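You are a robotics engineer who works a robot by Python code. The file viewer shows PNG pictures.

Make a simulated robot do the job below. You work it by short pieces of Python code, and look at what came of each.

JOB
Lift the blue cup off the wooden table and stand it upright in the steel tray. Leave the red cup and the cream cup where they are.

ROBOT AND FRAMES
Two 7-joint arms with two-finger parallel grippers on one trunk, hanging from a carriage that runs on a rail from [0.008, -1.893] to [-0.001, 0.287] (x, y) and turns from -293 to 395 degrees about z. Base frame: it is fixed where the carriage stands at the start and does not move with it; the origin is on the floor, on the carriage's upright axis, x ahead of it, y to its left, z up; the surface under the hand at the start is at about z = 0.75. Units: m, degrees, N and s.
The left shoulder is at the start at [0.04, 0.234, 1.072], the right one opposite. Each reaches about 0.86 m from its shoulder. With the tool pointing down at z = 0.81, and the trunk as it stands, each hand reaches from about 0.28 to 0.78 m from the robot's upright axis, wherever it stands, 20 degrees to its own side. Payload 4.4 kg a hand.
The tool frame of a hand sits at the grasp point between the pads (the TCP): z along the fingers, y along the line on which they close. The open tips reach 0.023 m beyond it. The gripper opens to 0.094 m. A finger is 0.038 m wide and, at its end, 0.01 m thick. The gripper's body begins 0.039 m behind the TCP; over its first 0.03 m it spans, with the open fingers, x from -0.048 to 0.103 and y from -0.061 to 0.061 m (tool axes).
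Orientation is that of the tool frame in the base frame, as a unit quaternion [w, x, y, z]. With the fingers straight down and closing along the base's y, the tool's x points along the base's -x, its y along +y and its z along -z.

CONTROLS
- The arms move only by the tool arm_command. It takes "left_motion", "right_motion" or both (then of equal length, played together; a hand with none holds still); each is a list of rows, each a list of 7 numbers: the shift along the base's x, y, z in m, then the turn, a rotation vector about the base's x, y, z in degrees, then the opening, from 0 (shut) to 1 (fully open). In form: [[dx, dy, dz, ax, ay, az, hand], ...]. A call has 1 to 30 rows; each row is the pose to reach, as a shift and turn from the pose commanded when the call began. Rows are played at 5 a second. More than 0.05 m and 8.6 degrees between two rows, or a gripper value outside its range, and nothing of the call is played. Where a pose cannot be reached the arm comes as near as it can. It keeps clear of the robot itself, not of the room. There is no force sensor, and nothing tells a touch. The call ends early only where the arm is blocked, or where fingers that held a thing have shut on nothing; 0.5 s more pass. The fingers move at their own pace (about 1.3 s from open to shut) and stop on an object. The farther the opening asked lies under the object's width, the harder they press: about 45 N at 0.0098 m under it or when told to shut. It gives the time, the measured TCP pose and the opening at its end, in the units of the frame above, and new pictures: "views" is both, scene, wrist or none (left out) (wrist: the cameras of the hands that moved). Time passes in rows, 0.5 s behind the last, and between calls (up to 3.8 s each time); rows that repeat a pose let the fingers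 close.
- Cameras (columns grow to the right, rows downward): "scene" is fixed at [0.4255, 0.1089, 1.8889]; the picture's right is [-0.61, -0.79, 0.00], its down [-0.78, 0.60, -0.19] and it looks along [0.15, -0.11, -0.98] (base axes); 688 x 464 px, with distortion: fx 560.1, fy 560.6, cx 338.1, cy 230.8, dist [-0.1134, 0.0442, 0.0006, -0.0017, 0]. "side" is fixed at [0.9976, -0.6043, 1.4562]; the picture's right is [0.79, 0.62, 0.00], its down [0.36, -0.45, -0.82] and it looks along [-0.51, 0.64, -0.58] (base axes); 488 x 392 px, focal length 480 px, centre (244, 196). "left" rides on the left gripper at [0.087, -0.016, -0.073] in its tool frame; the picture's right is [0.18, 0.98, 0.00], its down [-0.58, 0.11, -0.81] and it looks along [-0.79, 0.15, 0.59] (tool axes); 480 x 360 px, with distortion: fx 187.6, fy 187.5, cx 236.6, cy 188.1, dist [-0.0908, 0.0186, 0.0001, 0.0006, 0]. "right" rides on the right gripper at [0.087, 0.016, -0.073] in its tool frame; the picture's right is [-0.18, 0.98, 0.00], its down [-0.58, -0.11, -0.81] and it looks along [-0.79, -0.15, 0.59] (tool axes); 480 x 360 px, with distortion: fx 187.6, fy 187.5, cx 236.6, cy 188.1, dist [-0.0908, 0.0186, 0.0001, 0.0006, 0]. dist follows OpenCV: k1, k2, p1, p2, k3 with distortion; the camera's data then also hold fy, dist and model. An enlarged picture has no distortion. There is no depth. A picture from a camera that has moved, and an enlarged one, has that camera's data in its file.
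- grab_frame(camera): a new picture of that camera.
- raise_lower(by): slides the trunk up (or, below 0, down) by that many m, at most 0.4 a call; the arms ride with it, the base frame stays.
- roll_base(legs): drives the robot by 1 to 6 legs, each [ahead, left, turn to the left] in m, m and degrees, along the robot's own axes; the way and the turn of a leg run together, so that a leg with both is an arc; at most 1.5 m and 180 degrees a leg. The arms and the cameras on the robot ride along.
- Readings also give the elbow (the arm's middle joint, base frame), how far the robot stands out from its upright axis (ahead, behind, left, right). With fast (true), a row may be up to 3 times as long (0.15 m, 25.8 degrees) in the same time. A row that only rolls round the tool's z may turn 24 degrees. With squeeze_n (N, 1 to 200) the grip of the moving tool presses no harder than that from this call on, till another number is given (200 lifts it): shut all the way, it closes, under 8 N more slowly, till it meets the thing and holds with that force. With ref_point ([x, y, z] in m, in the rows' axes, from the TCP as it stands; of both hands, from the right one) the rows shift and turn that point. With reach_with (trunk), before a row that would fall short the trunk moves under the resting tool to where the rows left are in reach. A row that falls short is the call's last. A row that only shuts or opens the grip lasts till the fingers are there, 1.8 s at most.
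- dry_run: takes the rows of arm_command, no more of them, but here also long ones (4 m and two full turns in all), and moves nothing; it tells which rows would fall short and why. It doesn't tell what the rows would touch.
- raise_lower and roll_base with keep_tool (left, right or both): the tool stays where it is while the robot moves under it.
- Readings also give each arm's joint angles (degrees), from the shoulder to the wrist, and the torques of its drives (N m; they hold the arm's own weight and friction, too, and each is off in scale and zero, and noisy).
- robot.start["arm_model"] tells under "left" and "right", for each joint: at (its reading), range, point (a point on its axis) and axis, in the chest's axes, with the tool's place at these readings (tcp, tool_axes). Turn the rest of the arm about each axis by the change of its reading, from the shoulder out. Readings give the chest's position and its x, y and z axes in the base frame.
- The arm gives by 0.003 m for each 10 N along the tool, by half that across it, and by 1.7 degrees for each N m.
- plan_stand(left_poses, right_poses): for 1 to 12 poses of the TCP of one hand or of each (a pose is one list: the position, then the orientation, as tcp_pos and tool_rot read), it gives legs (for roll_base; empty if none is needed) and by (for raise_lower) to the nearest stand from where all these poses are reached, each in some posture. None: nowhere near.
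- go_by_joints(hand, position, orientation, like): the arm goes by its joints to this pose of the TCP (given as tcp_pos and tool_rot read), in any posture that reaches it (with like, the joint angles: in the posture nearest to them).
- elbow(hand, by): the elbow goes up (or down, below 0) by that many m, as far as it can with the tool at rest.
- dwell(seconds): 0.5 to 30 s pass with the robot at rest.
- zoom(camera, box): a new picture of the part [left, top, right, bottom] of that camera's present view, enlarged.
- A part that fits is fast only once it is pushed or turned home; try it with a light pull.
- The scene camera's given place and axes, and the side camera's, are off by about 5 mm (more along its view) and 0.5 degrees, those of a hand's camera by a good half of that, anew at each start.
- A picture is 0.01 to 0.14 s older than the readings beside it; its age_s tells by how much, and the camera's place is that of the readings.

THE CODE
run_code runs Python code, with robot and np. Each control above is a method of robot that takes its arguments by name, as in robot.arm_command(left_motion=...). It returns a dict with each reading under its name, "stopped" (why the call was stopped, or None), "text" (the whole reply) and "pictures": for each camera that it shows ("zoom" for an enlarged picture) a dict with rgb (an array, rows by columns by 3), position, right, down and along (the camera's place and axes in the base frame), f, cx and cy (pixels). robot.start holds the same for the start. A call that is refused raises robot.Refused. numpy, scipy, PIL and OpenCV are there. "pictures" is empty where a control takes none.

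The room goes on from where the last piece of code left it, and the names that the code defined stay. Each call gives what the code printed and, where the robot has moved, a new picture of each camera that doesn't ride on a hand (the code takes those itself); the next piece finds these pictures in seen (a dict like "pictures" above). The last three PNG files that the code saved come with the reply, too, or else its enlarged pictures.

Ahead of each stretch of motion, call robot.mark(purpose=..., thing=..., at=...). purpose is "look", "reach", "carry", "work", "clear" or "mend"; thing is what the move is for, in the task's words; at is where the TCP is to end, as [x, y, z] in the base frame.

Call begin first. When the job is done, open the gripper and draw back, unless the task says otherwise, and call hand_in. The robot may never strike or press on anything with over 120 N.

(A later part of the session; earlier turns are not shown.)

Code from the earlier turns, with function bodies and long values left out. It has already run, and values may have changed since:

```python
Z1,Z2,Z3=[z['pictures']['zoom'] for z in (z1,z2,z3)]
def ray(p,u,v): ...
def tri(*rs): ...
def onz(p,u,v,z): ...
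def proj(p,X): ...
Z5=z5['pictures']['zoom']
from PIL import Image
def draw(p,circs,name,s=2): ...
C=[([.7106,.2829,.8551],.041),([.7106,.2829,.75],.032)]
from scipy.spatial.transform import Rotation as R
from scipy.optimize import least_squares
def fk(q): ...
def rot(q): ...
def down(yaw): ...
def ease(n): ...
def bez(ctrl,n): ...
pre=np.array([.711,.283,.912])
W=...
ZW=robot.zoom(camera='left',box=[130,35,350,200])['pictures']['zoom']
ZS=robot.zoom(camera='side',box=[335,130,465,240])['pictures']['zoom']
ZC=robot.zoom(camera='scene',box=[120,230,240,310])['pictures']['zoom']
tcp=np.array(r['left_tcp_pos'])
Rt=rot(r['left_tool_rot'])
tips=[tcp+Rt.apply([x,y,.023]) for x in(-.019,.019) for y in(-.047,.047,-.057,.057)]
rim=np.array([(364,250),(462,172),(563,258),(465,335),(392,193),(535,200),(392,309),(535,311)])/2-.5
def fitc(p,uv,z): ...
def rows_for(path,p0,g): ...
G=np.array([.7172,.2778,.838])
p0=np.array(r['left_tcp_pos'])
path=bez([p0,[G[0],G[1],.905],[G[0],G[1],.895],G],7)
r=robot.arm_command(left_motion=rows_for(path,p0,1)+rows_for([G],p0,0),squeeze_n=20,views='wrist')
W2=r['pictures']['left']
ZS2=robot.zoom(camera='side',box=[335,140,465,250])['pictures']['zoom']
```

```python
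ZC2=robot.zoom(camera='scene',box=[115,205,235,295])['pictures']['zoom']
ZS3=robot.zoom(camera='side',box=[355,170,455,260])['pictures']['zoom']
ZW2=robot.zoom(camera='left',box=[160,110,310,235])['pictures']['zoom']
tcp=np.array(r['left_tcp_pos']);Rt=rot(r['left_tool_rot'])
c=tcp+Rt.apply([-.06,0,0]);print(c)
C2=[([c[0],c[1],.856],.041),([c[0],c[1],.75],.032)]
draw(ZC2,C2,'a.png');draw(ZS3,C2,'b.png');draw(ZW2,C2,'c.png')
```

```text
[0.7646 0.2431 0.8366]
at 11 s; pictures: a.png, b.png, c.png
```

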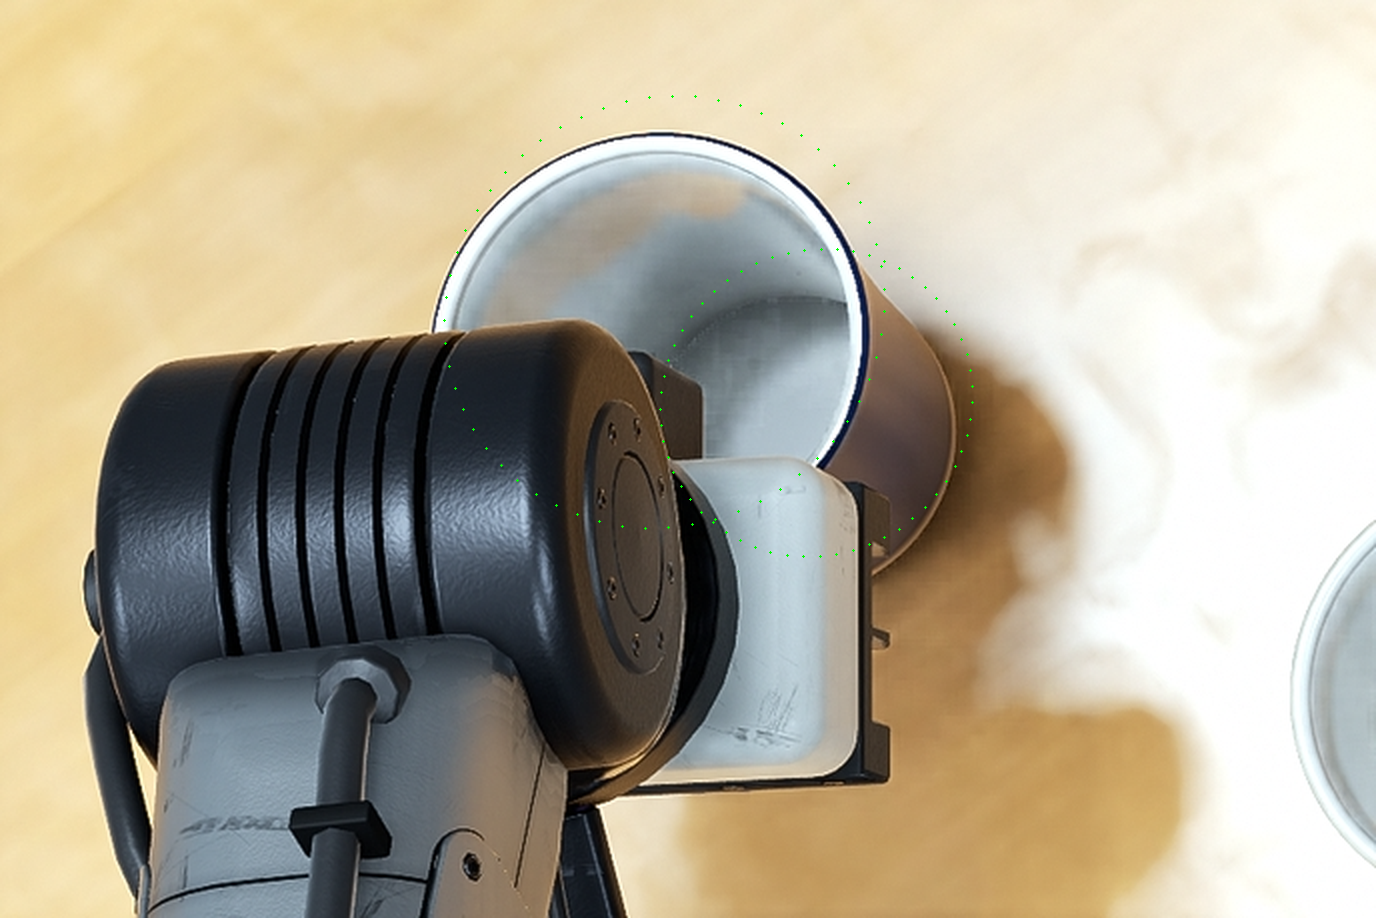

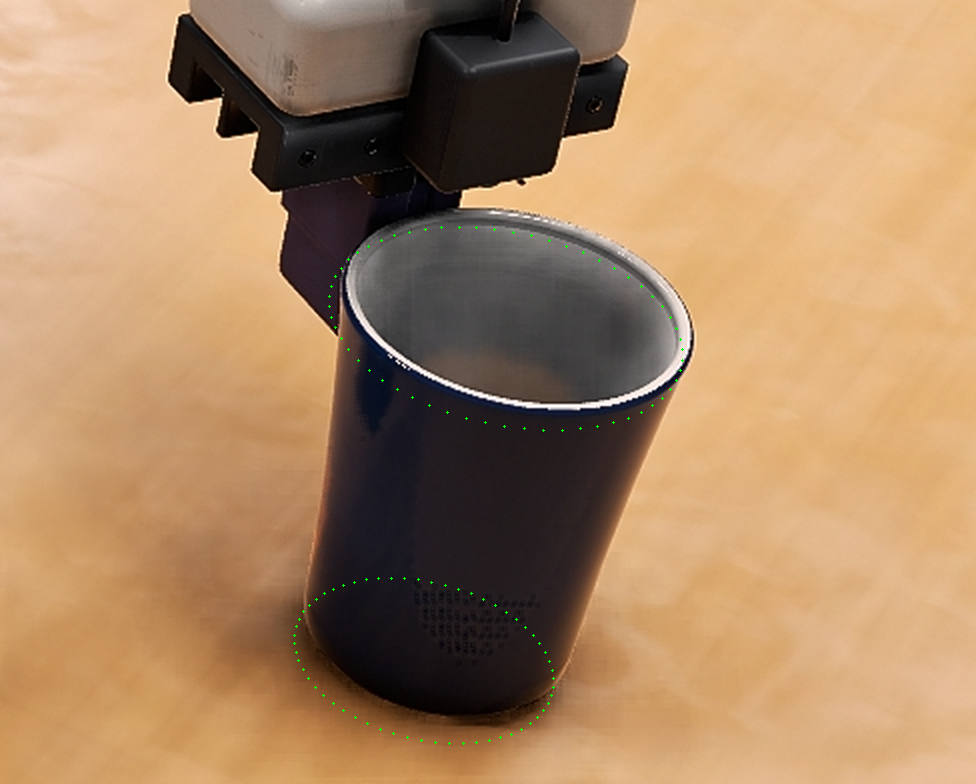

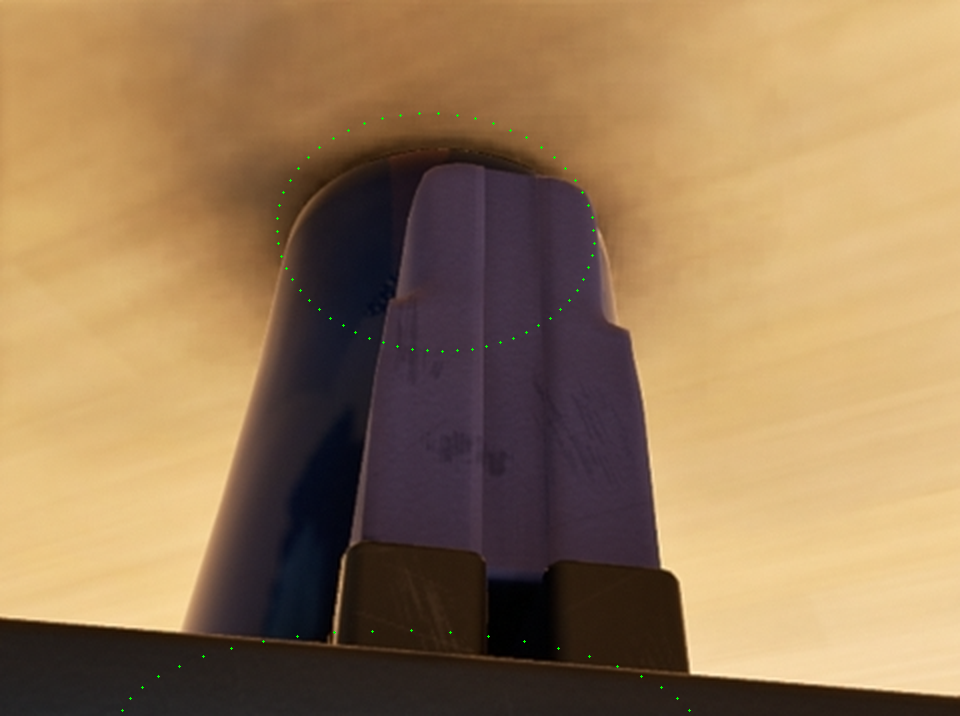

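```python
ax=Rt.apply([0,1,0]);fw=Rt.apply([-1,0,0])
a0=onz(Z2,171.5,140,.856)
cc,e=fitc(ZC2,np.array([(433,330),(660,131),(870,330),(820,466),(487,207),(805,187),(570,149)])/2-.5,.856);a1=np.r_[cc[:2],.856]
print(a0,cc,e,'shift fw,lat',(a1-a0)@fw,(a1-a0)@ax)
b0=onz(Z5,450/2-.5,205/2-.5,.856);b1=onz(ZS3,518/2-.5,311/2-.5,.856);print('side',(b1-b0)@fw,(b1-b0)@ax)
G=tcp+.062*fw+.002*ax;G[2]=.8364;print(G)
robot.mark(purpose='mend',thing='blue cup',at=G.tolist())
path=bez([tcp,G],6)
r=robot.arm_command(left_motion=rows_for([tcp],tcp,1)+rows_for(path,tcp,1),views='wrist');print(r['text'])
W3=r['pictures']['left'];t=r['left_tcp_pos'];draw(W3,[([t[0],t[1],.856],.041),([t[0],t[1],.75],.032)],'a.png')
ZS2=robot.zoom(camera='side',box=[345,155,475,265])['pictures']['zoom'];draw(ZS2,[],'b.png')
ZC3=robot.zoom(camera='scene',box=[115,195,235,285])['pictures']['zoom'];draw(ZC3,[],'c.png')
```

```text
[0.7088 0.2817 0.856 ] [0.7615 0.2488 0.0407] 0.0004899950835432557 shift fw,lat 0.06197662166452133 0.0033081176297384027
side 0.0608831488268129 0.0036892433658388237
[0.7674 0.2436 0.8364]
t: 14.2
left_tcp_pos: [0.7681, 0.2437, 0.8375]
left_tool_rot: [0.002, 0.301, 0.954, 0.0]
left_grip_width: 0.0936
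left_joint angles: [-56.7, 116.8, 20.5, 70.4, 120.2, -60.4, -9.8]
left_joint torques: [15.58, 11.53, 6.94, -4.31, -0.17, -0.18, 0.1]
left_elbow: [0.4933, 0.3431, 1.1475]
right_tcp_pos: [0.3001, -0.5229, 1.0956]
right_tool_rot: [0.0, 0.302, 0.953, -0.001]
right_grip_width: 0.094
right_joint angles: [96.5, 41.6, -69.1, 90.0, 95.3, -115.1, 50.5]
right_joint torques: [18.68, -3.34, 7.95, -1.12, 0.09, 0.0, -0.21]
right_elbow: [0.0092, -0.5695, 1.1184]
left joints allow a turn about the tool's z of: [160.0, -200.0]
trunk travel left (down, up): [-0.209, 0.561]
robot x, y, heading: [-0.0025, -0.0006, -35.1]
stands out: [0.602, 0.094, 0.701, 0.542]
chest position: [0.0011, 0.0, 1.0713]
chest axes: [[0.8172, -0.5763, 0.0], [0.5763, 0.8172, 0.0], [0.0, 0.0, 1.0]]
at 14 s; pictures: scene, side, a.png, b.png, c.png
```

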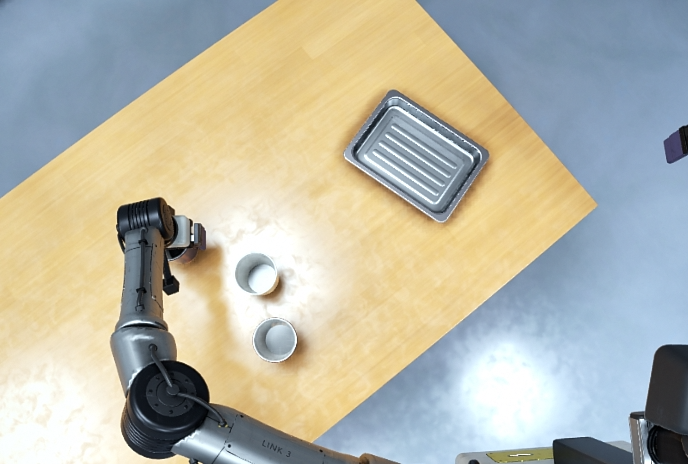

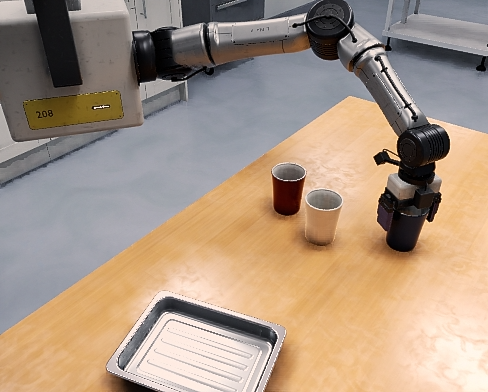

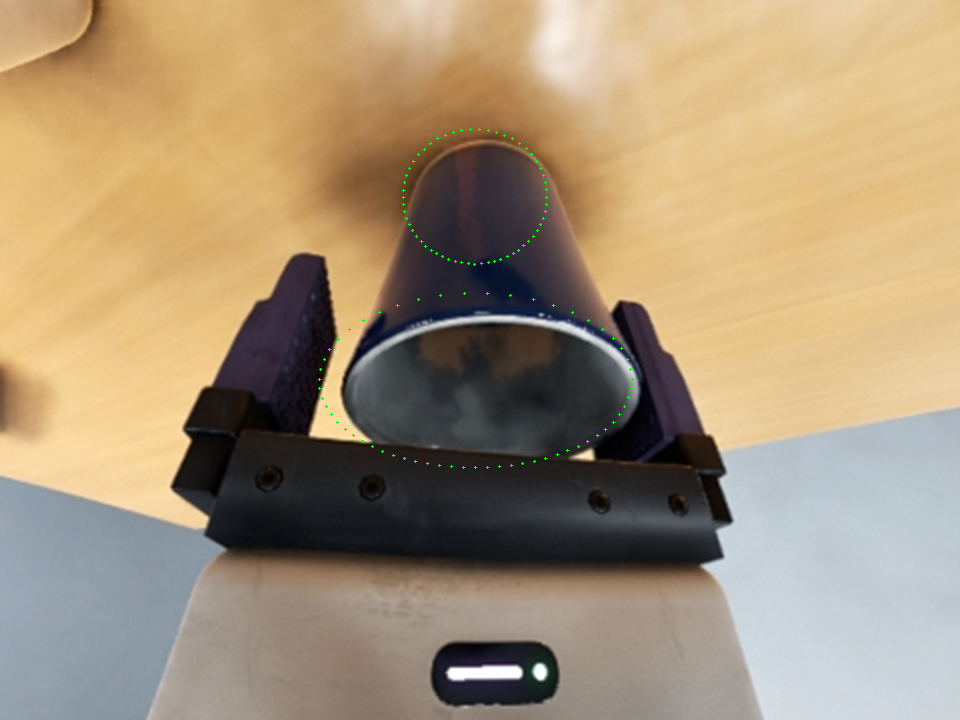

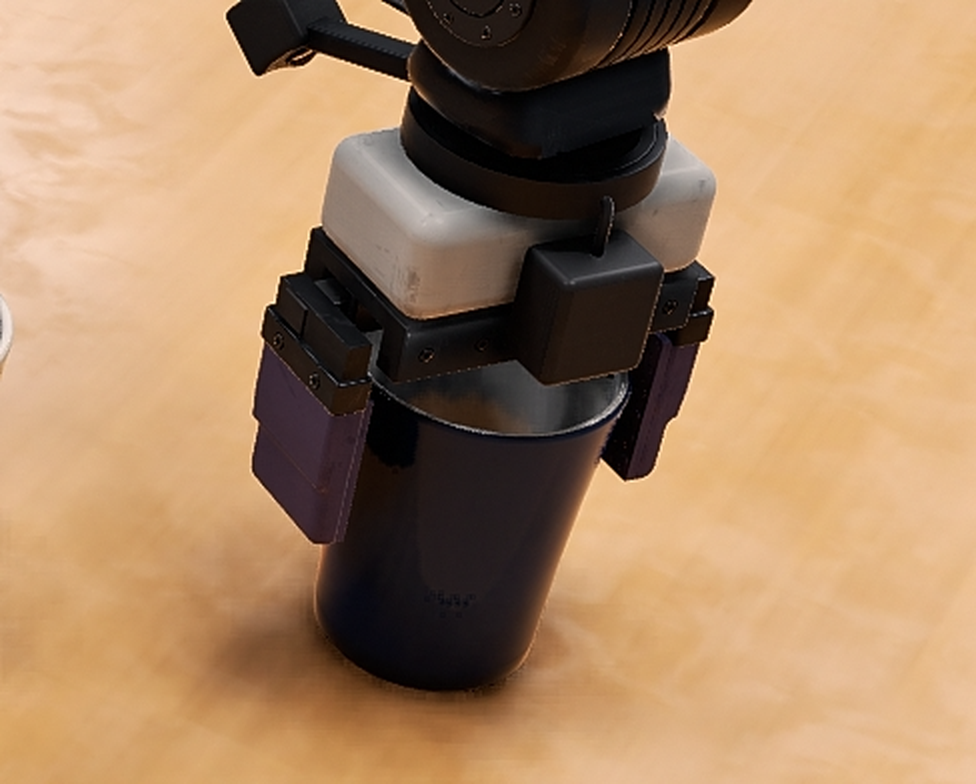

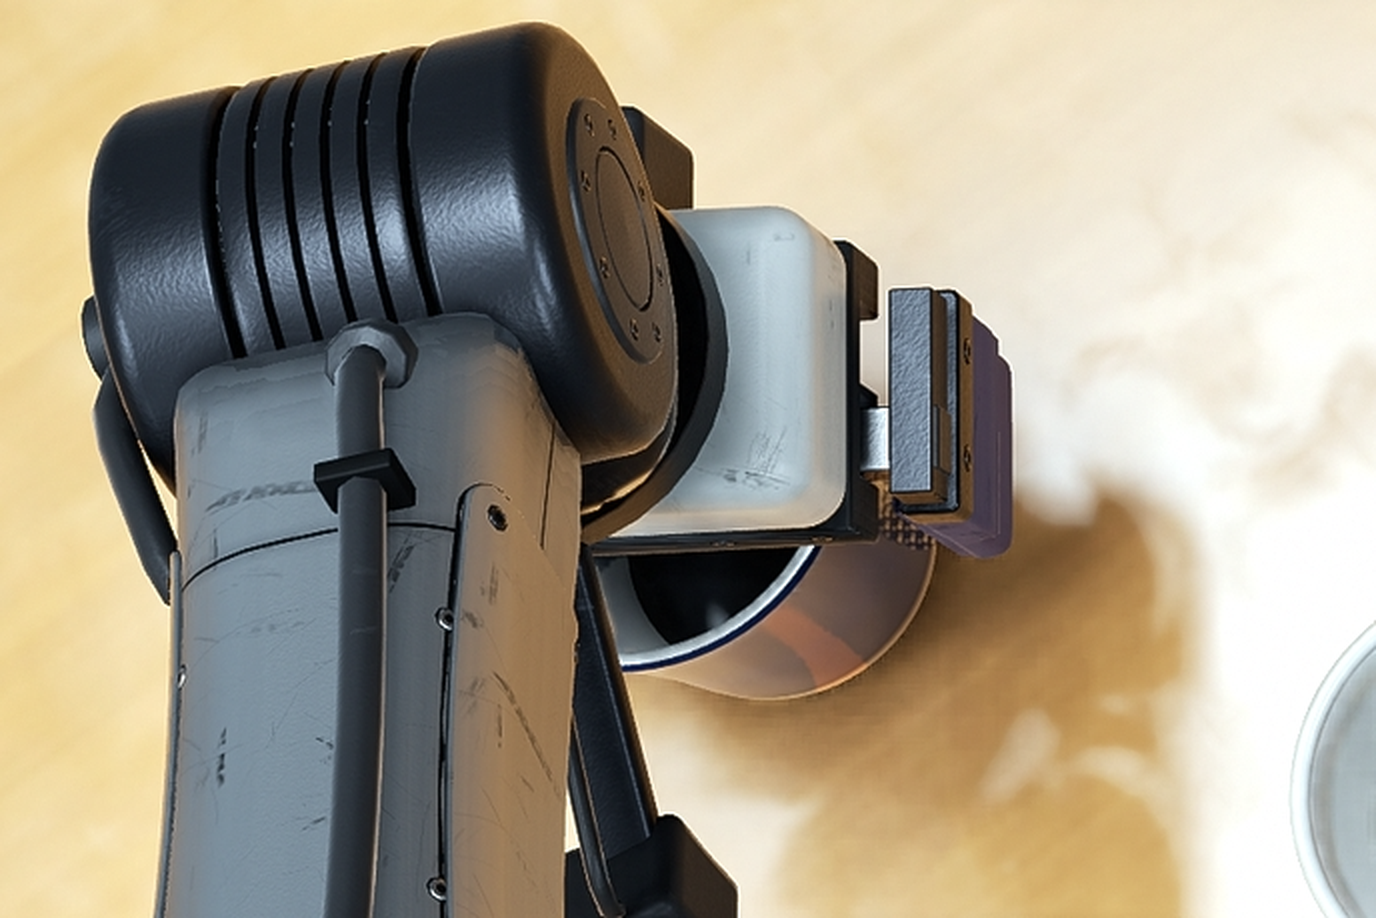

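```python
rim3=np.array([(341,388),(490,310),(641,388),(380,331),(600,334),(375,441),(600,445)])/2-.5
tcp=np.array(r['left_tcp_pos'])
for z in(.852,.856,.86):
    cc,e=fitc(W3,rim3,z);d=np.r_[cc[:2],tcp[2]]-tcp;print(z,cc,e,d@fw,d@ax)
G=tcp+.002*fw+.003*ax
robot.mark(purpose='mend',thing='blue cup',at=G.tolist())
r=robot.arm_command(left_motion=rows_for([G],tcp,.96)+rows_for([G],tcp,.74),squeeze_n=20,views='wrist');print(r['text'])
W4=r['pictures']['left'];t=r['left_tcp_pos'];draw(W4,[([t[0],t[1],.856],.041),([t[0],t[1],.75],.032)],'a.png')
ZS2=robot.zoom(camera='side',box=[345,155,475,265])['pictures']['zoom'];draw(ZS2,[],'b.png')
ZT=robot.zoom(camera='scene',box=[335,80,500,230])['pictures']['zoom'];draw(ZT,[([.6195,-.247,.75],.032)],'c.png')
```

```text
0.852 [-246.445   135.0728  281.5851] 0.03540366711939669 -279.82554686712933 -31.458775836972936
0.856 [-530.7348  290.114   605.3979] 0.03293184421886508 -601.6135530594139 -67.64335291221134
0.86 [-585.0823  319.762   667.3007] 0.030460761879567144 -663.1346887870742 -74.55349461570168
t: 15.9
left_tcp_pos: [0.7714, 0.2438, 0.8381]
left_tool_rot: [0.003, 0.301, 0.954, 0.0]
left_grip_width: 0.0812
left_joint angles: [-57.4, 117.0, 21.0, 69.3, 120.7, -60.5, -10.6]
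left_joint torques: [15.65, 12.16, 7.03, -4.19, 0.08, -0.36, 0.04]
left_elbow: [0.4923, 0.3428, 1.1446]
right_tcp_pos: [0.3003, -0.5227, 1.0956]
right_tool_rot: [0.0, 0.302, 0.953, 0.0]
right_grip_width: 0.094
right_joint angles: [96.5, 41.6, -69.1, 90.0, 95.3, -115.1, 50.5]
right_joint torques: [18.52, -2.58, 7.68, 0.25, -0.13, -0.1, -0.09]
right_elbow: [0.0092, -0.5695, 1.1184]
left joints allow a turn about the tool's z of: [160.0, -200.0]
trunk travel left (down, up): [-0.209, 0.561]
robot x, y, heading: [-0.0025, -0.0006, -35.1]
stands out: [0.602, 0.094, 0.699, 0.542]
chest position: [0.0001, 0.0009, 1.0726]
chest axes: [[0.8172, -0.5763, 0.0], [0.5763, 0.8172, 0.0002], [-0.0001, -0.0001, 1.0]]
at 16 s; pictures: scene, side, a.png, b.png, c.png
```

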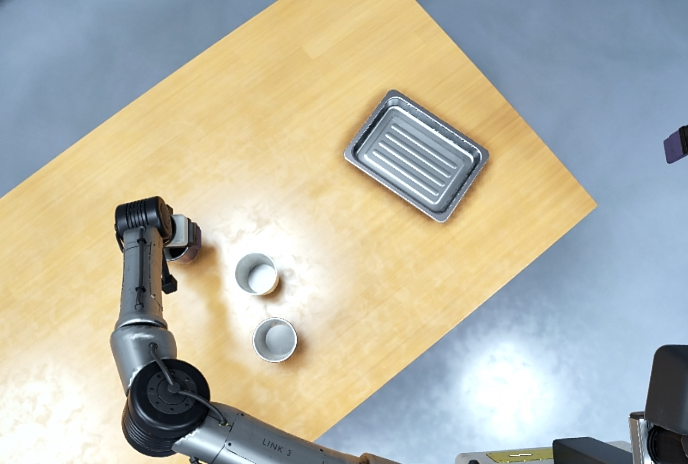

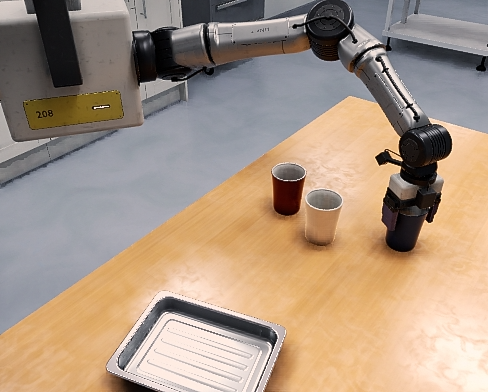

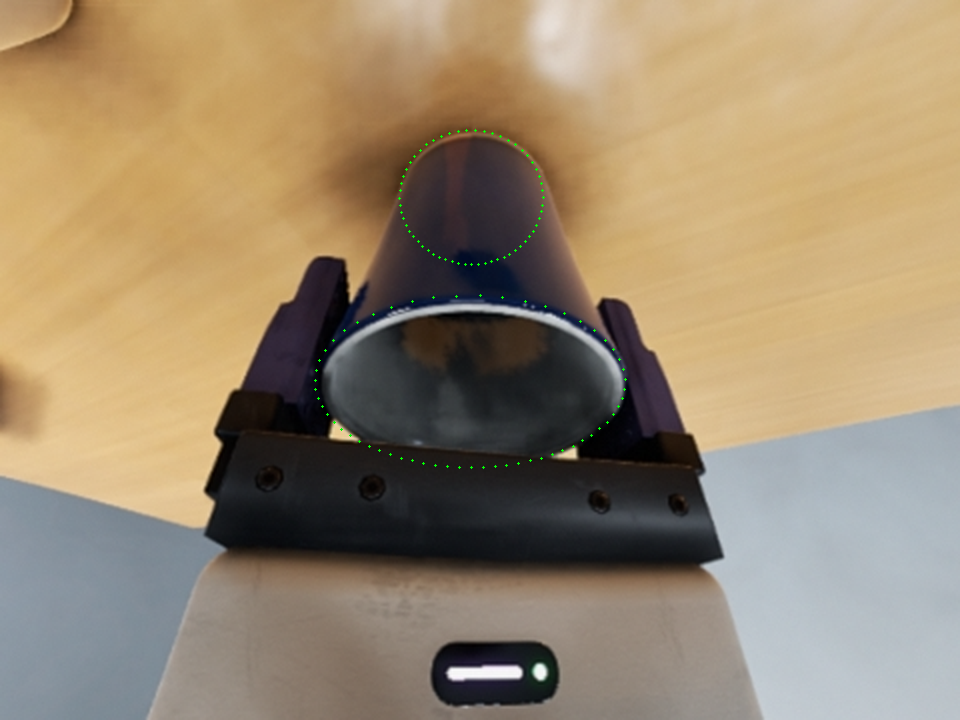

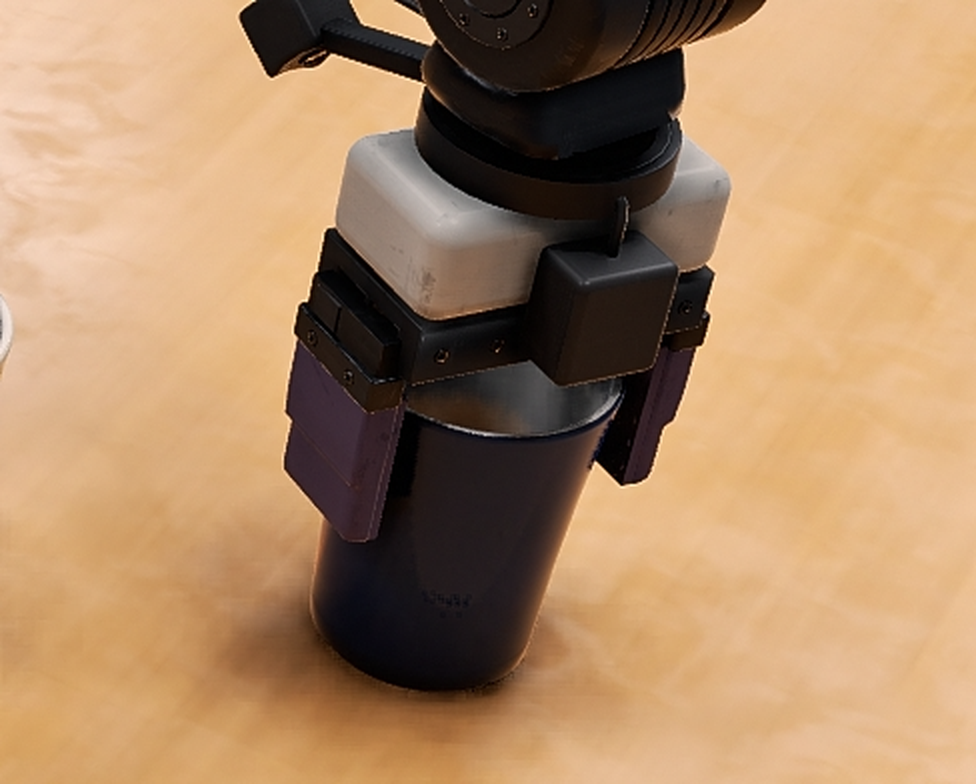

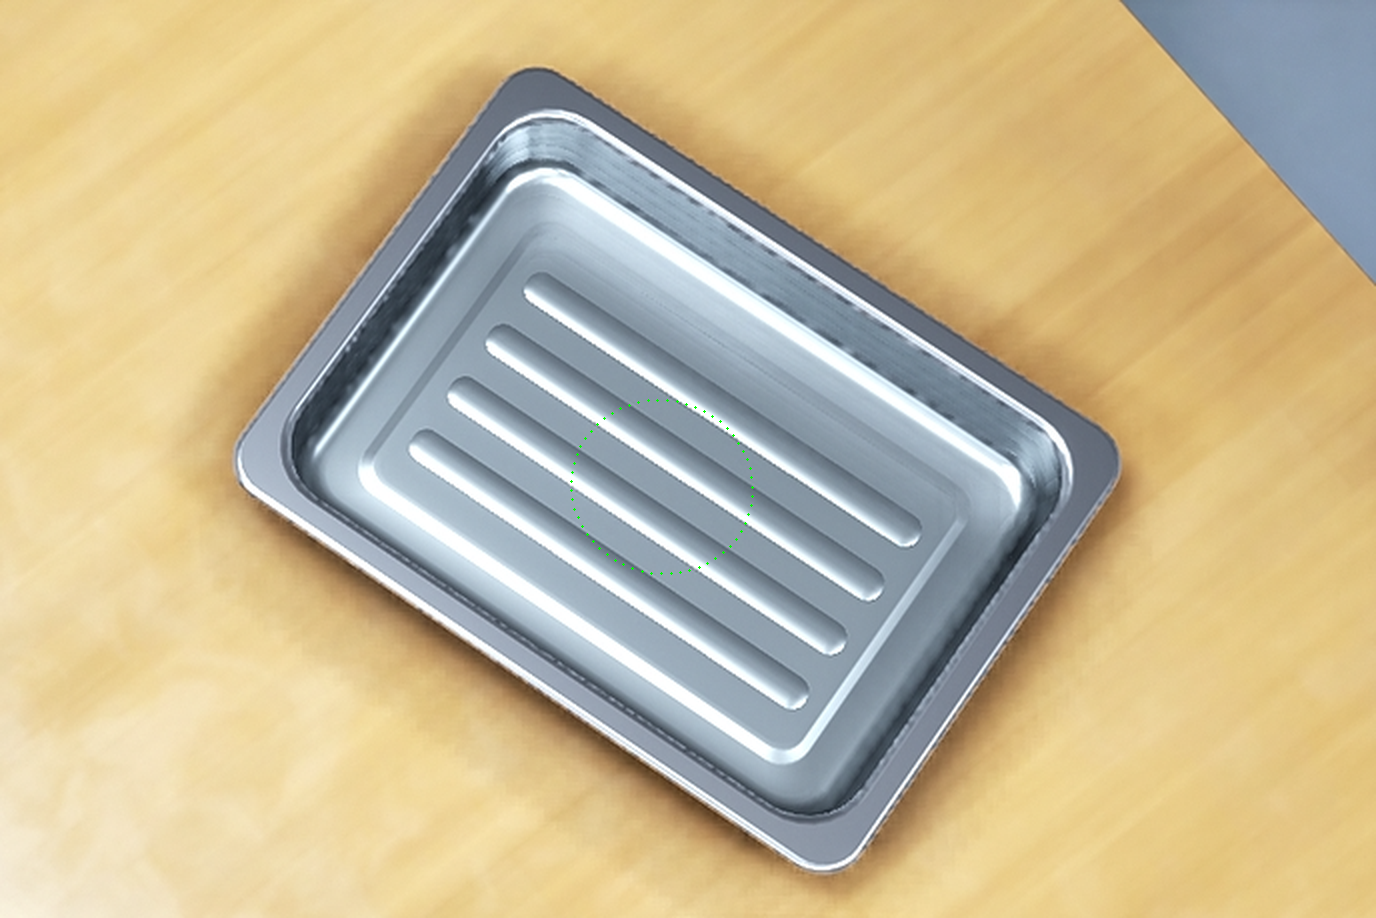

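```python
tcp=np.array(r['left_tcp_pos']);zg=tcp[2]
T=np.array([.627,-.251,zg+.025])
path=bez([tcp,tcp+[0,0,.17],tcp+[0,-.05,.16],T+[0,0,.12],T+[0,0,.11],T],26)
print(np.linalg.norm(np.diff(path,axis=0),axis=1).max());print(path[::2])
rows=rows_for(path,tcp,.74)
d=robot.dry_run(left_motion=rows)['text'];print(d)
if 'every row is in reach' in d:
    robot.mark(purpose='carry',thing='blue cup',at=[.627,-.251,float(zg+.002)])
    r=robot.arm_command(left_motion=rows,views='wrist');print(r['text'])
    W5=r['pictures']['left'];t=r['left_tcp_pos'];draw(W5,[([t[0],t[1],t[2]+.856-zg],.041),([t[0],t[1],t[2]+.75-zg],.032)],'a.png')
    ZS4=robot.zoom(camera='side',box=[90,225,300,392])['pictures']['zoom'];draw(ZS4,[],'b.png')
    ZT2=robot.zoom(camera='scene',box=[335,80,500,230])['pictures']['zoom'];draw(ZT2,[],'c.png')
```

```text
0.04033676066558427
[[ 0.7714  0.2438  0.8405]
 [ 0.7714  0.2434  0.8598]
 [ 0.7707  0.2387  0.897 ]
 [ 0.765   0.2129  0.9424]
 [ 0.7499  0.1551  0.97  ]
 [ 0.7296  0.0833  0.9806]
 [ 0.707   0.0065  0.9825]
 [ 0.6838 -0.07    0.9787]
 [ 0.6616 -0.1415  0.9696]
 [ 0.6424 -0.2027  0.9529]
 [ 0.6298 -0.2424  0.9209]
 [ 0.6271 -0.2507  0.8848]
 [ 0.627  -0.251   0.8655]]
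left hand would fall short: row 18, 19, 20, 21, 22, 23, 24, 25, 26 (row 18: joint 1, 2 at its end (1 is at the shoulder); short by 0.023 m and 0.0 degrees; another posture of the arm reaches the last pose; with reach_with the robot looks for a place from which the rows are in reach)
at 16 s; pictures: scene, side
```

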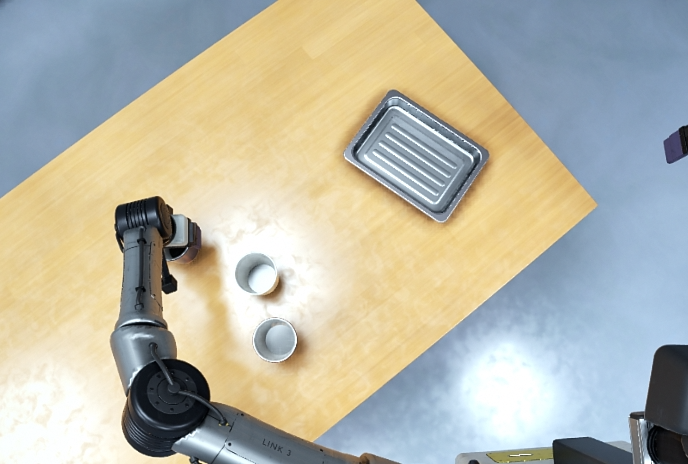

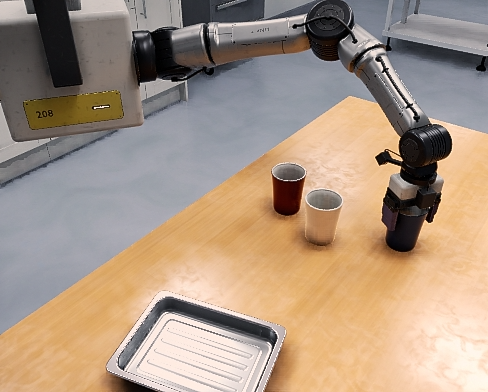

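```python
sd=seen['side']
for uv in [(187,100),(100,137),(0,184),(209,75),(252,55)]: print(uv,onz(sd,*uv,0))
WR=robot.grab_frame(camera='right')['pictures']['right']
Image.fromarray(WR['rgb'][::-1,::-1]).resize((960,720),Image.LANCZOS).save('a.png')
Zb=robot.zoom(camera='side',box=[0,0,260,210])['pictures']['zoom'];draw(Zb,[],'b.png')
rad=np.hypot(T[0],T[1]);aT=np.degrees(np.arctan2(T[1],T[0]));print(rad,aT,np.degrees(np.arctan2(tcp[1],tcp[0])))
for turn in (20,25,30,35,40):
    Tp=R.from_euler('z',turn,degrees=True).apply(T)
    pts_=[[Tp[0],Tp[1],.98],[Tp[0],Tp[1],.838],[Tp[0],Tp[1],.98]]
    print(turn,Tp,robot.dry_run(left_motion=rows_for(np.array([tcp+[0,0,.1]]+pts_),tcp,.74))['text'],R.from_euler('z',-turn,degrees=True).apply(r['right_elbow']))
```

```text
(187, 100) [-1.3655  1.7183  0.    ]
(100, 137) [-1.4042  0.9615  0.    ]
(0, 184) [-1.3957  0.2828  0.    ]
(209, 75) [-1.5683  2.1889  0.    ]
(252, 55) [-1.5877  2.7927  0.    ]
0.6753739704785786 -21.817163068443993 17.53907532547768
20 [ 0.675  -0.0214  0.8631] every row is in reach [-0.1861 -0.5383  1.1184]
25 [0.6743 0.0375 0.8631] every row is in reach [-0.2323 -0.52    1.1184]
30 [0.6685 0.0961 0.8631] every row is in reach [-0.2768 -0.4978  1.1184]
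35 [0.6576 0.154  0.8631] every row is in reach [-0.3191 -0.4718  1.1184]
40 [0.6416 0.2108 0.8631] every row is in reach [-0.359  -0.4422  1.1184]
at 16 s; pictures: scene, side, a.png, b.png
```

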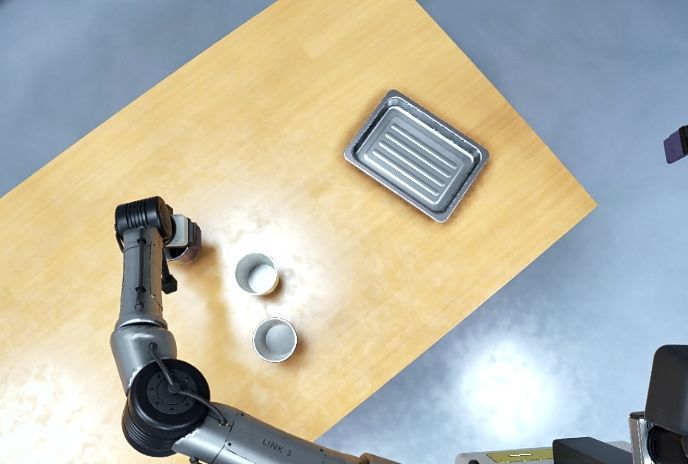

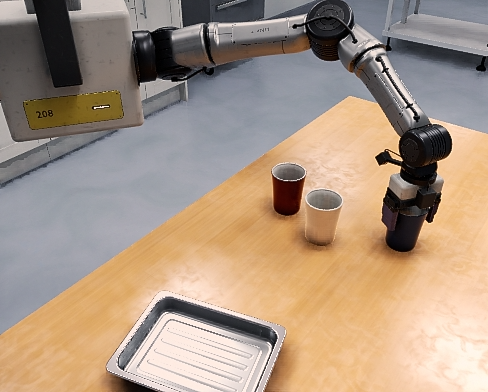

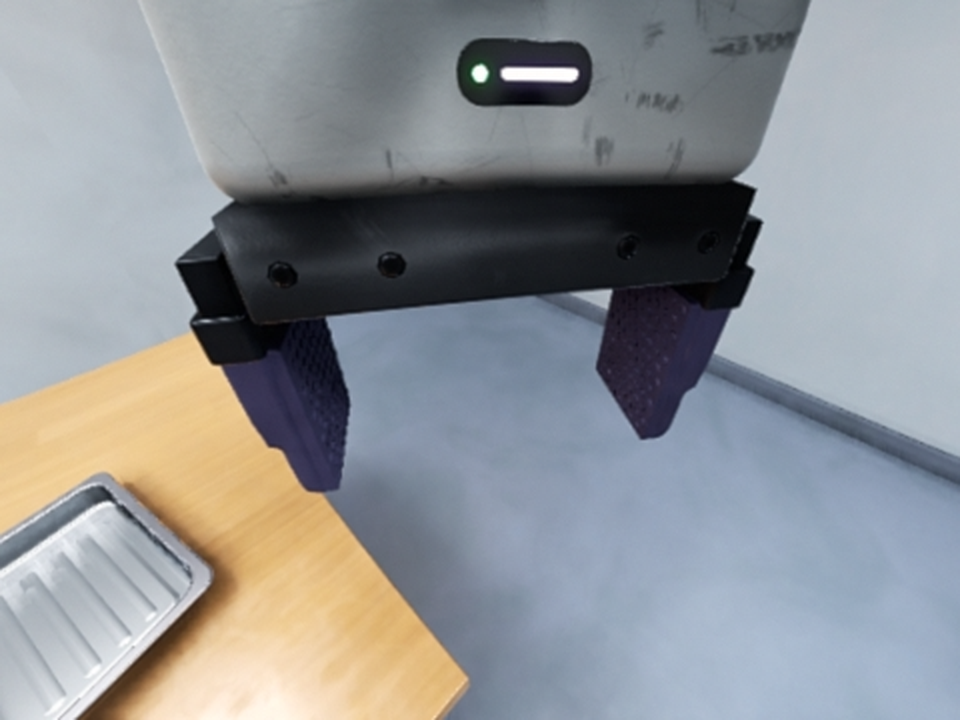

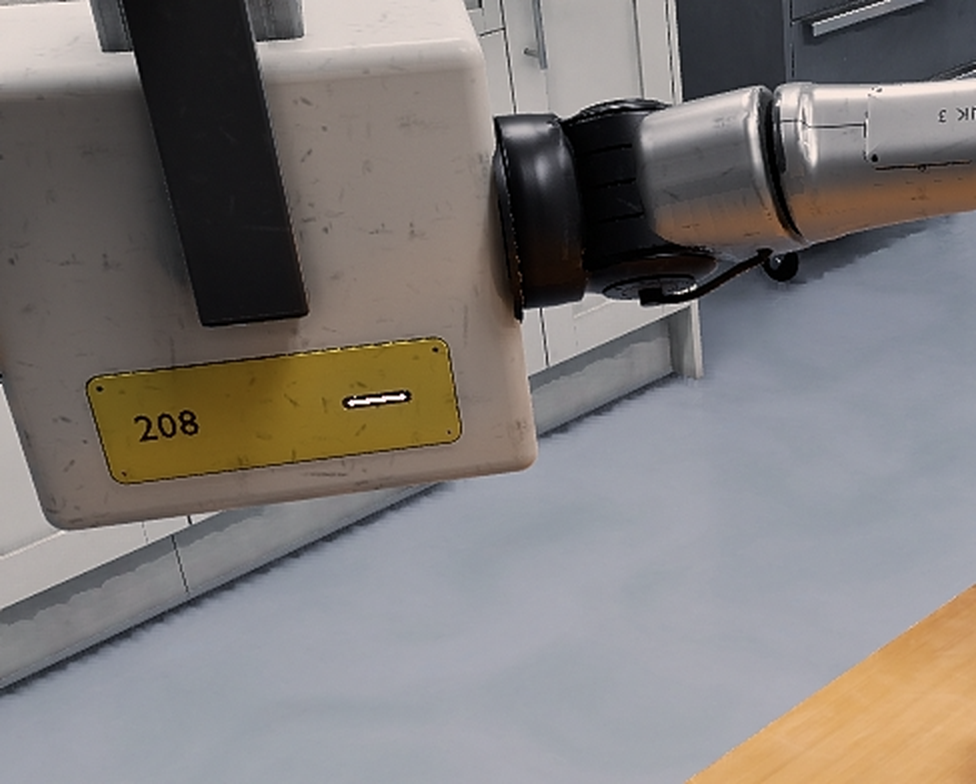

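```python
robot.mark(purpose='carry',thing='blue cup',at=[.627,-.251,float(zg+.002)])
U=np.array([.725,.135,.975])
path=bez([tcp,tcp+[0,0,.09],tcp+[0,0,.135],U],12)
r=robot.arm_command(left_motion=rows_for(path,tcp,.74),views='wrist');print(r['stopped'],r['left_tcp_pos'],r['left_grip_width'])
if not r['stopped'] and r['left_grip_width']>.078:
    r=robot.roll_base(legs=[[0,0,-30]]);print(r['stopped'],r['left_tcp_pos'],r['left_grip_width'])
    if not r['stopped'] and r['left_grip_width']>.078:
        p0=np.array(r['left_tcp_pos'])
        rows=rows_for(bez([p0,T+[0,0,.09],T],10),p0,.74)
        d=robot.dry_run(left_motion=rows)['text'];print(d)
        if 'every row is in reach' in d:
            r=robot.arm_command(left_motion=rows,views='wrist');print(r['text'])
W5=robot.grab_frame(camera='left')['pictures']['left'];t=r['left_tcp_pos'];draw(W5,[([t[0],t[1],t[2]+.856-zg],.041),([t[0],t[1],t[2]+.75-zg],.032)],'a.png')
ZS4=robot.zoom(camera='side',box=[90,225,300,392])['pictures']['zoom'];draw(ZS4,[],'b.png')
ZT2=robot.zoom(camera='scene',box=[335,80,500,230])['pictures']['zoom'];draw(ZT2,[],'c.png')
```

```text
None [0.7252, 0.1355, 0.9743] 0.0812
None [0.6967, -0.2445, 0.9736] 0.0812
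every row is in reach
t: 23.5
left_tcp_pos: [0.6259, -0.2514, 0.8635]
left_tool_rot: [0.001, 0.537, 0.844, -0.001]
left_grip_width: 0.0812
left_joint angles: [-47.2, 125.4, 18.3, 98.1, 112.5, -54.9, 21.2]
left_joint torques: [17.38, 11.32, 8.3, -3.68, -0.15, -0.28, 0.09]
left_elbow: [0.5805, 0.0237, 1.2045]
right_tcp_pos: [-0.0005, -0.6038, 1.096]
right_tool_rot: [0.0, 0.538, 0.843, 0.0]
right_grip_width: 0.094
right_joint angles: [96.5, 41.6, -69.1, 90.0, 95.3, -115.1, 50.5]
right_joint torques: [18.65, -2.26, 8.09, -0.73, -0.07, -0.08, -0.16]
right_elbow: [-0.2764, -0.497, 1.1172]
left joints allow a turn about the tool's z of: [190.0, -170.0]
trunk travel left (down, up): [-0.209, 0.561]
robot x, y, heading: [0.003, 0.0008, -65.1]
stands out: [0.602, 0.094, 0.614, 0.542]
chest position: [-0.0001, 0.0007, 1.0723]
chest axes: [[0.4211, -0.907, -0.0001], [0.907, 0.4211, -0.0001], [0.0001, 0.0, 1.0]]
at 23 s; pictures: scene, side, a.png, b.png, c.png
```

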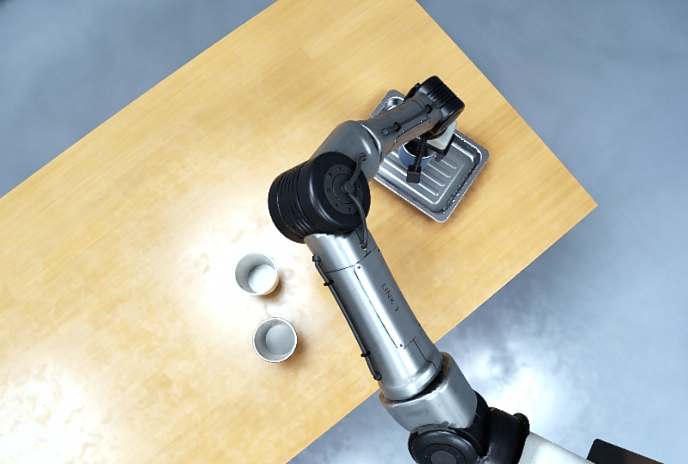

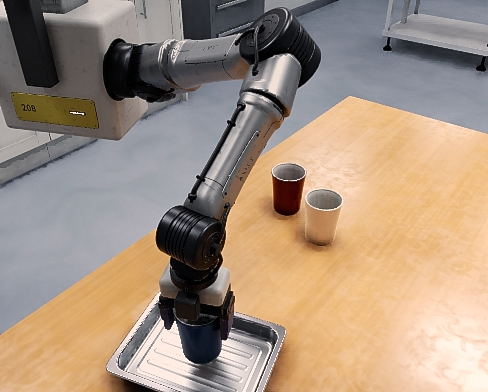

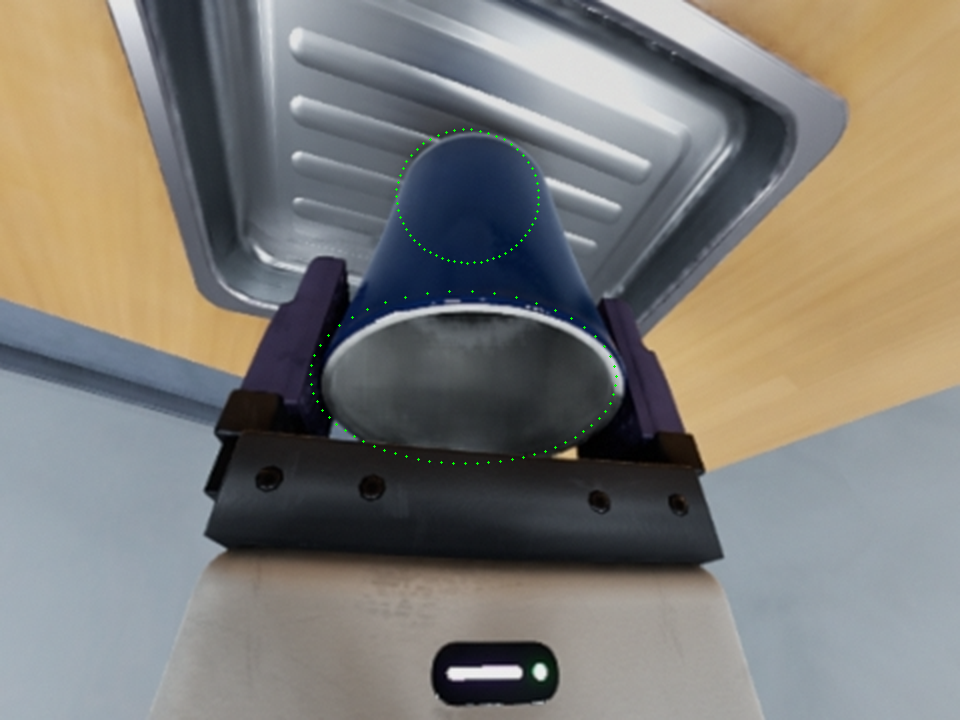

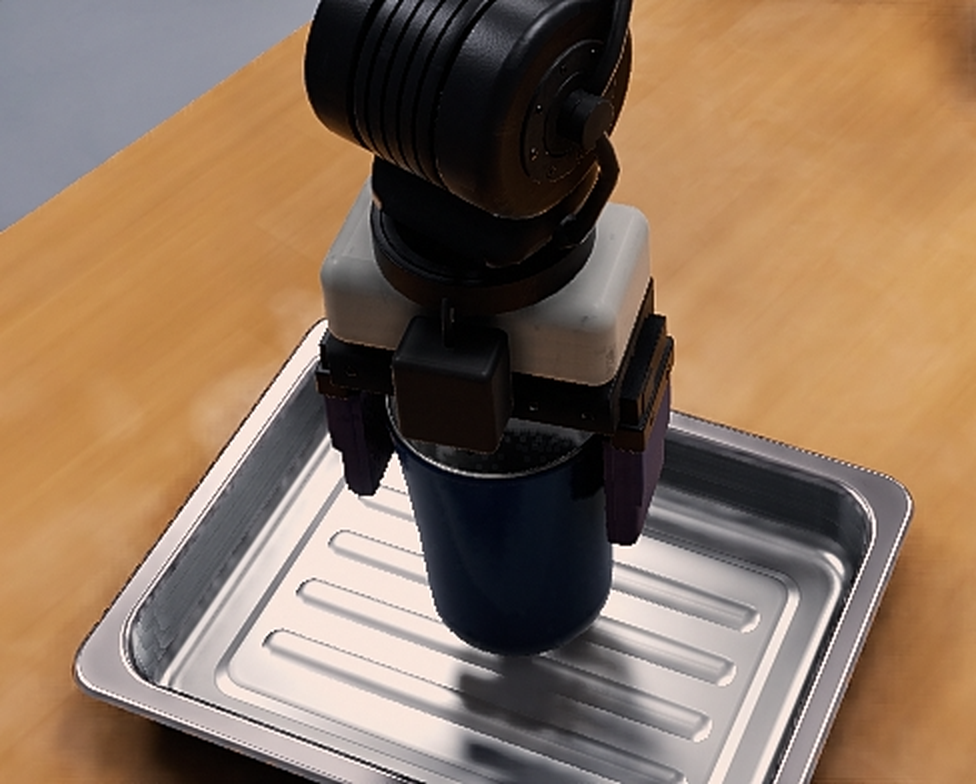

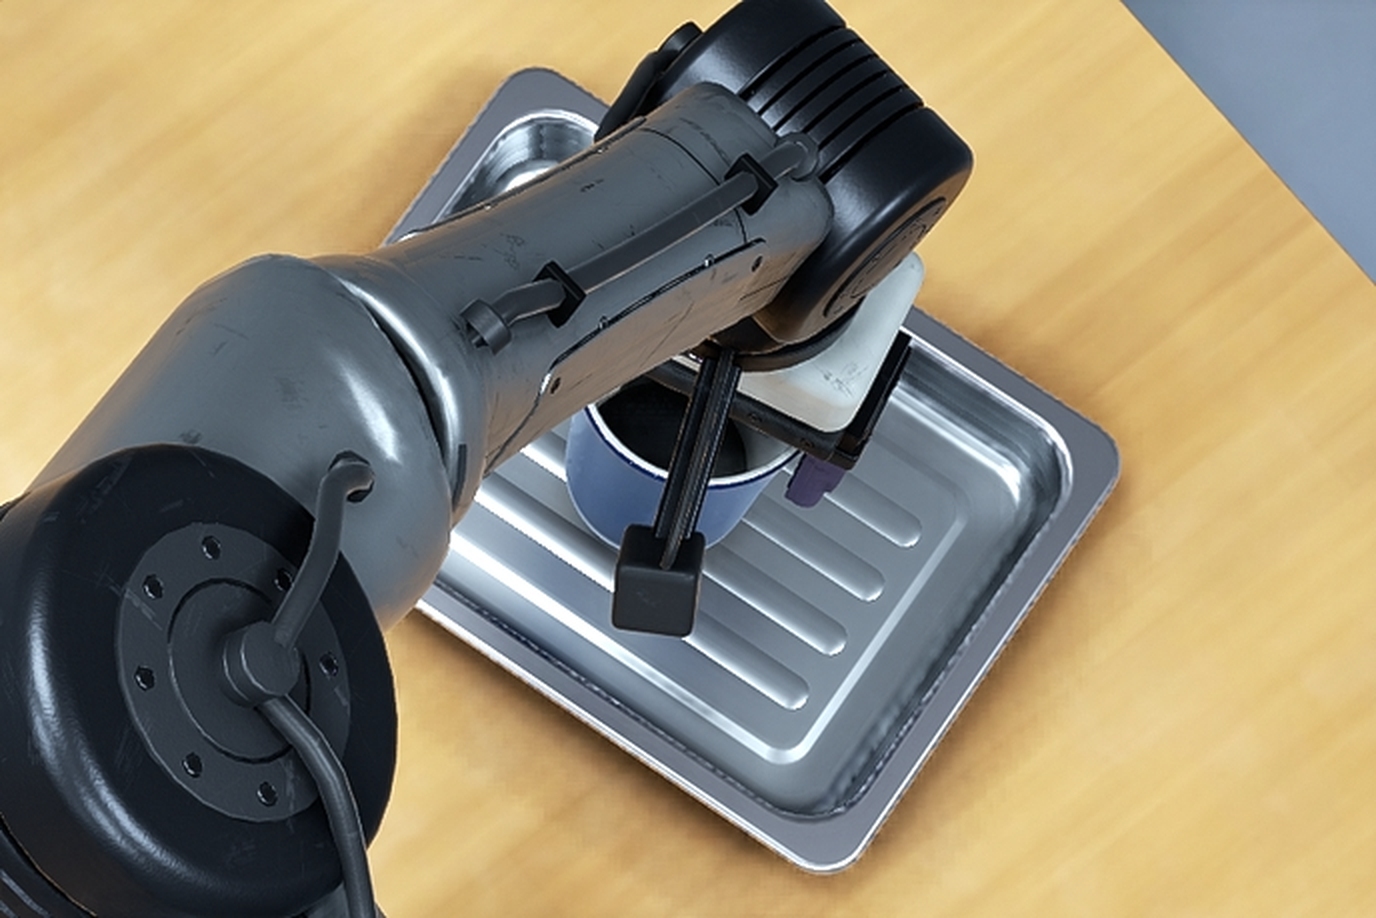

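```python
for z in (.745,.75,.755):
    a=onz(W5,301/2-.5,42/2-.5,z);b=onz(W5,637/2-.5,168/2-.5,z);c=onz(W5,301/2-.5,205/2-.5,z);print(z,np.linalg.norm(a-b),(b+c)/2)
p0=np.array(r['left_tcp_pos']);D=np.array([p0[0],p0[1],zg+.001])
robot.mark(purpose='carry',thing='blue cup',at=D.tolist())
r=robot.arm_command(left_motion=rows_for(bez([p0,D],5),p0,.74),views='wrist');print(r['text'])
W6=r['pictures']['left'];draw(W6,[],'a.png')
ZS5=robot.zoom(camera='side',box=[90,225,300,392])['pictures']['zoom'];draw(ZS5,[],'b.png')
ZS6=robot.zoom(camera='side',box=[165,320,245,385])['pictures']['zoom'];draw(ZS6,[],'c.png')
```

```text
0.745 0.16059609327232263 [ 0.6261 -0.2573  0.745 ]
0.75 0.15640517225790923 [ 0.6248 -0.2552  0.75  ]
0.755 0.15221425124349586 [ 0.6235 -0.2531  0.755 ]
t: 24.8
left_tcp_pos: [0.6263, -0.2502, 0.8414]
left_tool_rot: [0.001, 0.538, 0.843, -0.002]
left_grip_width: 0.0812
left_joint angles: [-50.6, 125.7, 18.6, 97.4, 111.7, -52.2, 21.5]
left_joint torques: [14.93, 9.4, 7.27, -3.45, -0.15, -0.02, 0.01]
left_elbow: [0.5843, 0.0138, 1.1934]
right_tcp_pos: [-0.0002, -0.6038, 1.096]
right_tool_rot: [0.0, 0.538, 0.843, 0.0]
right_grip_width: 0.094
right_joint angles: [96.5, 41.6, -69.1, 90.0, 95.3, -115.1, 50.5]
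right_joint torques: [19.1, -2.66, 8.47, -0.26, 0.05, -0.08, -0.04]
right_elbow: [-0.2764, -0.497, 1.1172]
left joints allow a turn about the tool's z of: [190.0, -170.0]
trunk travel left (down, up): [-0.209, 0.561]
robot x, y, heading: [0.003, 0.0008, -65.1]
stands out: [0.602, 0.094, 0.612, 0.542]
chest position: [0.0002, 0.0007, 1.0724]
chest axes: [[0.4212, -0.907, 0.0], [0.907, 0.4212, 0.0001], [-0.0001, -0.0001, 1.0]]
at 25 s; pictures: scene, side, a.png, b.png, c.png
```

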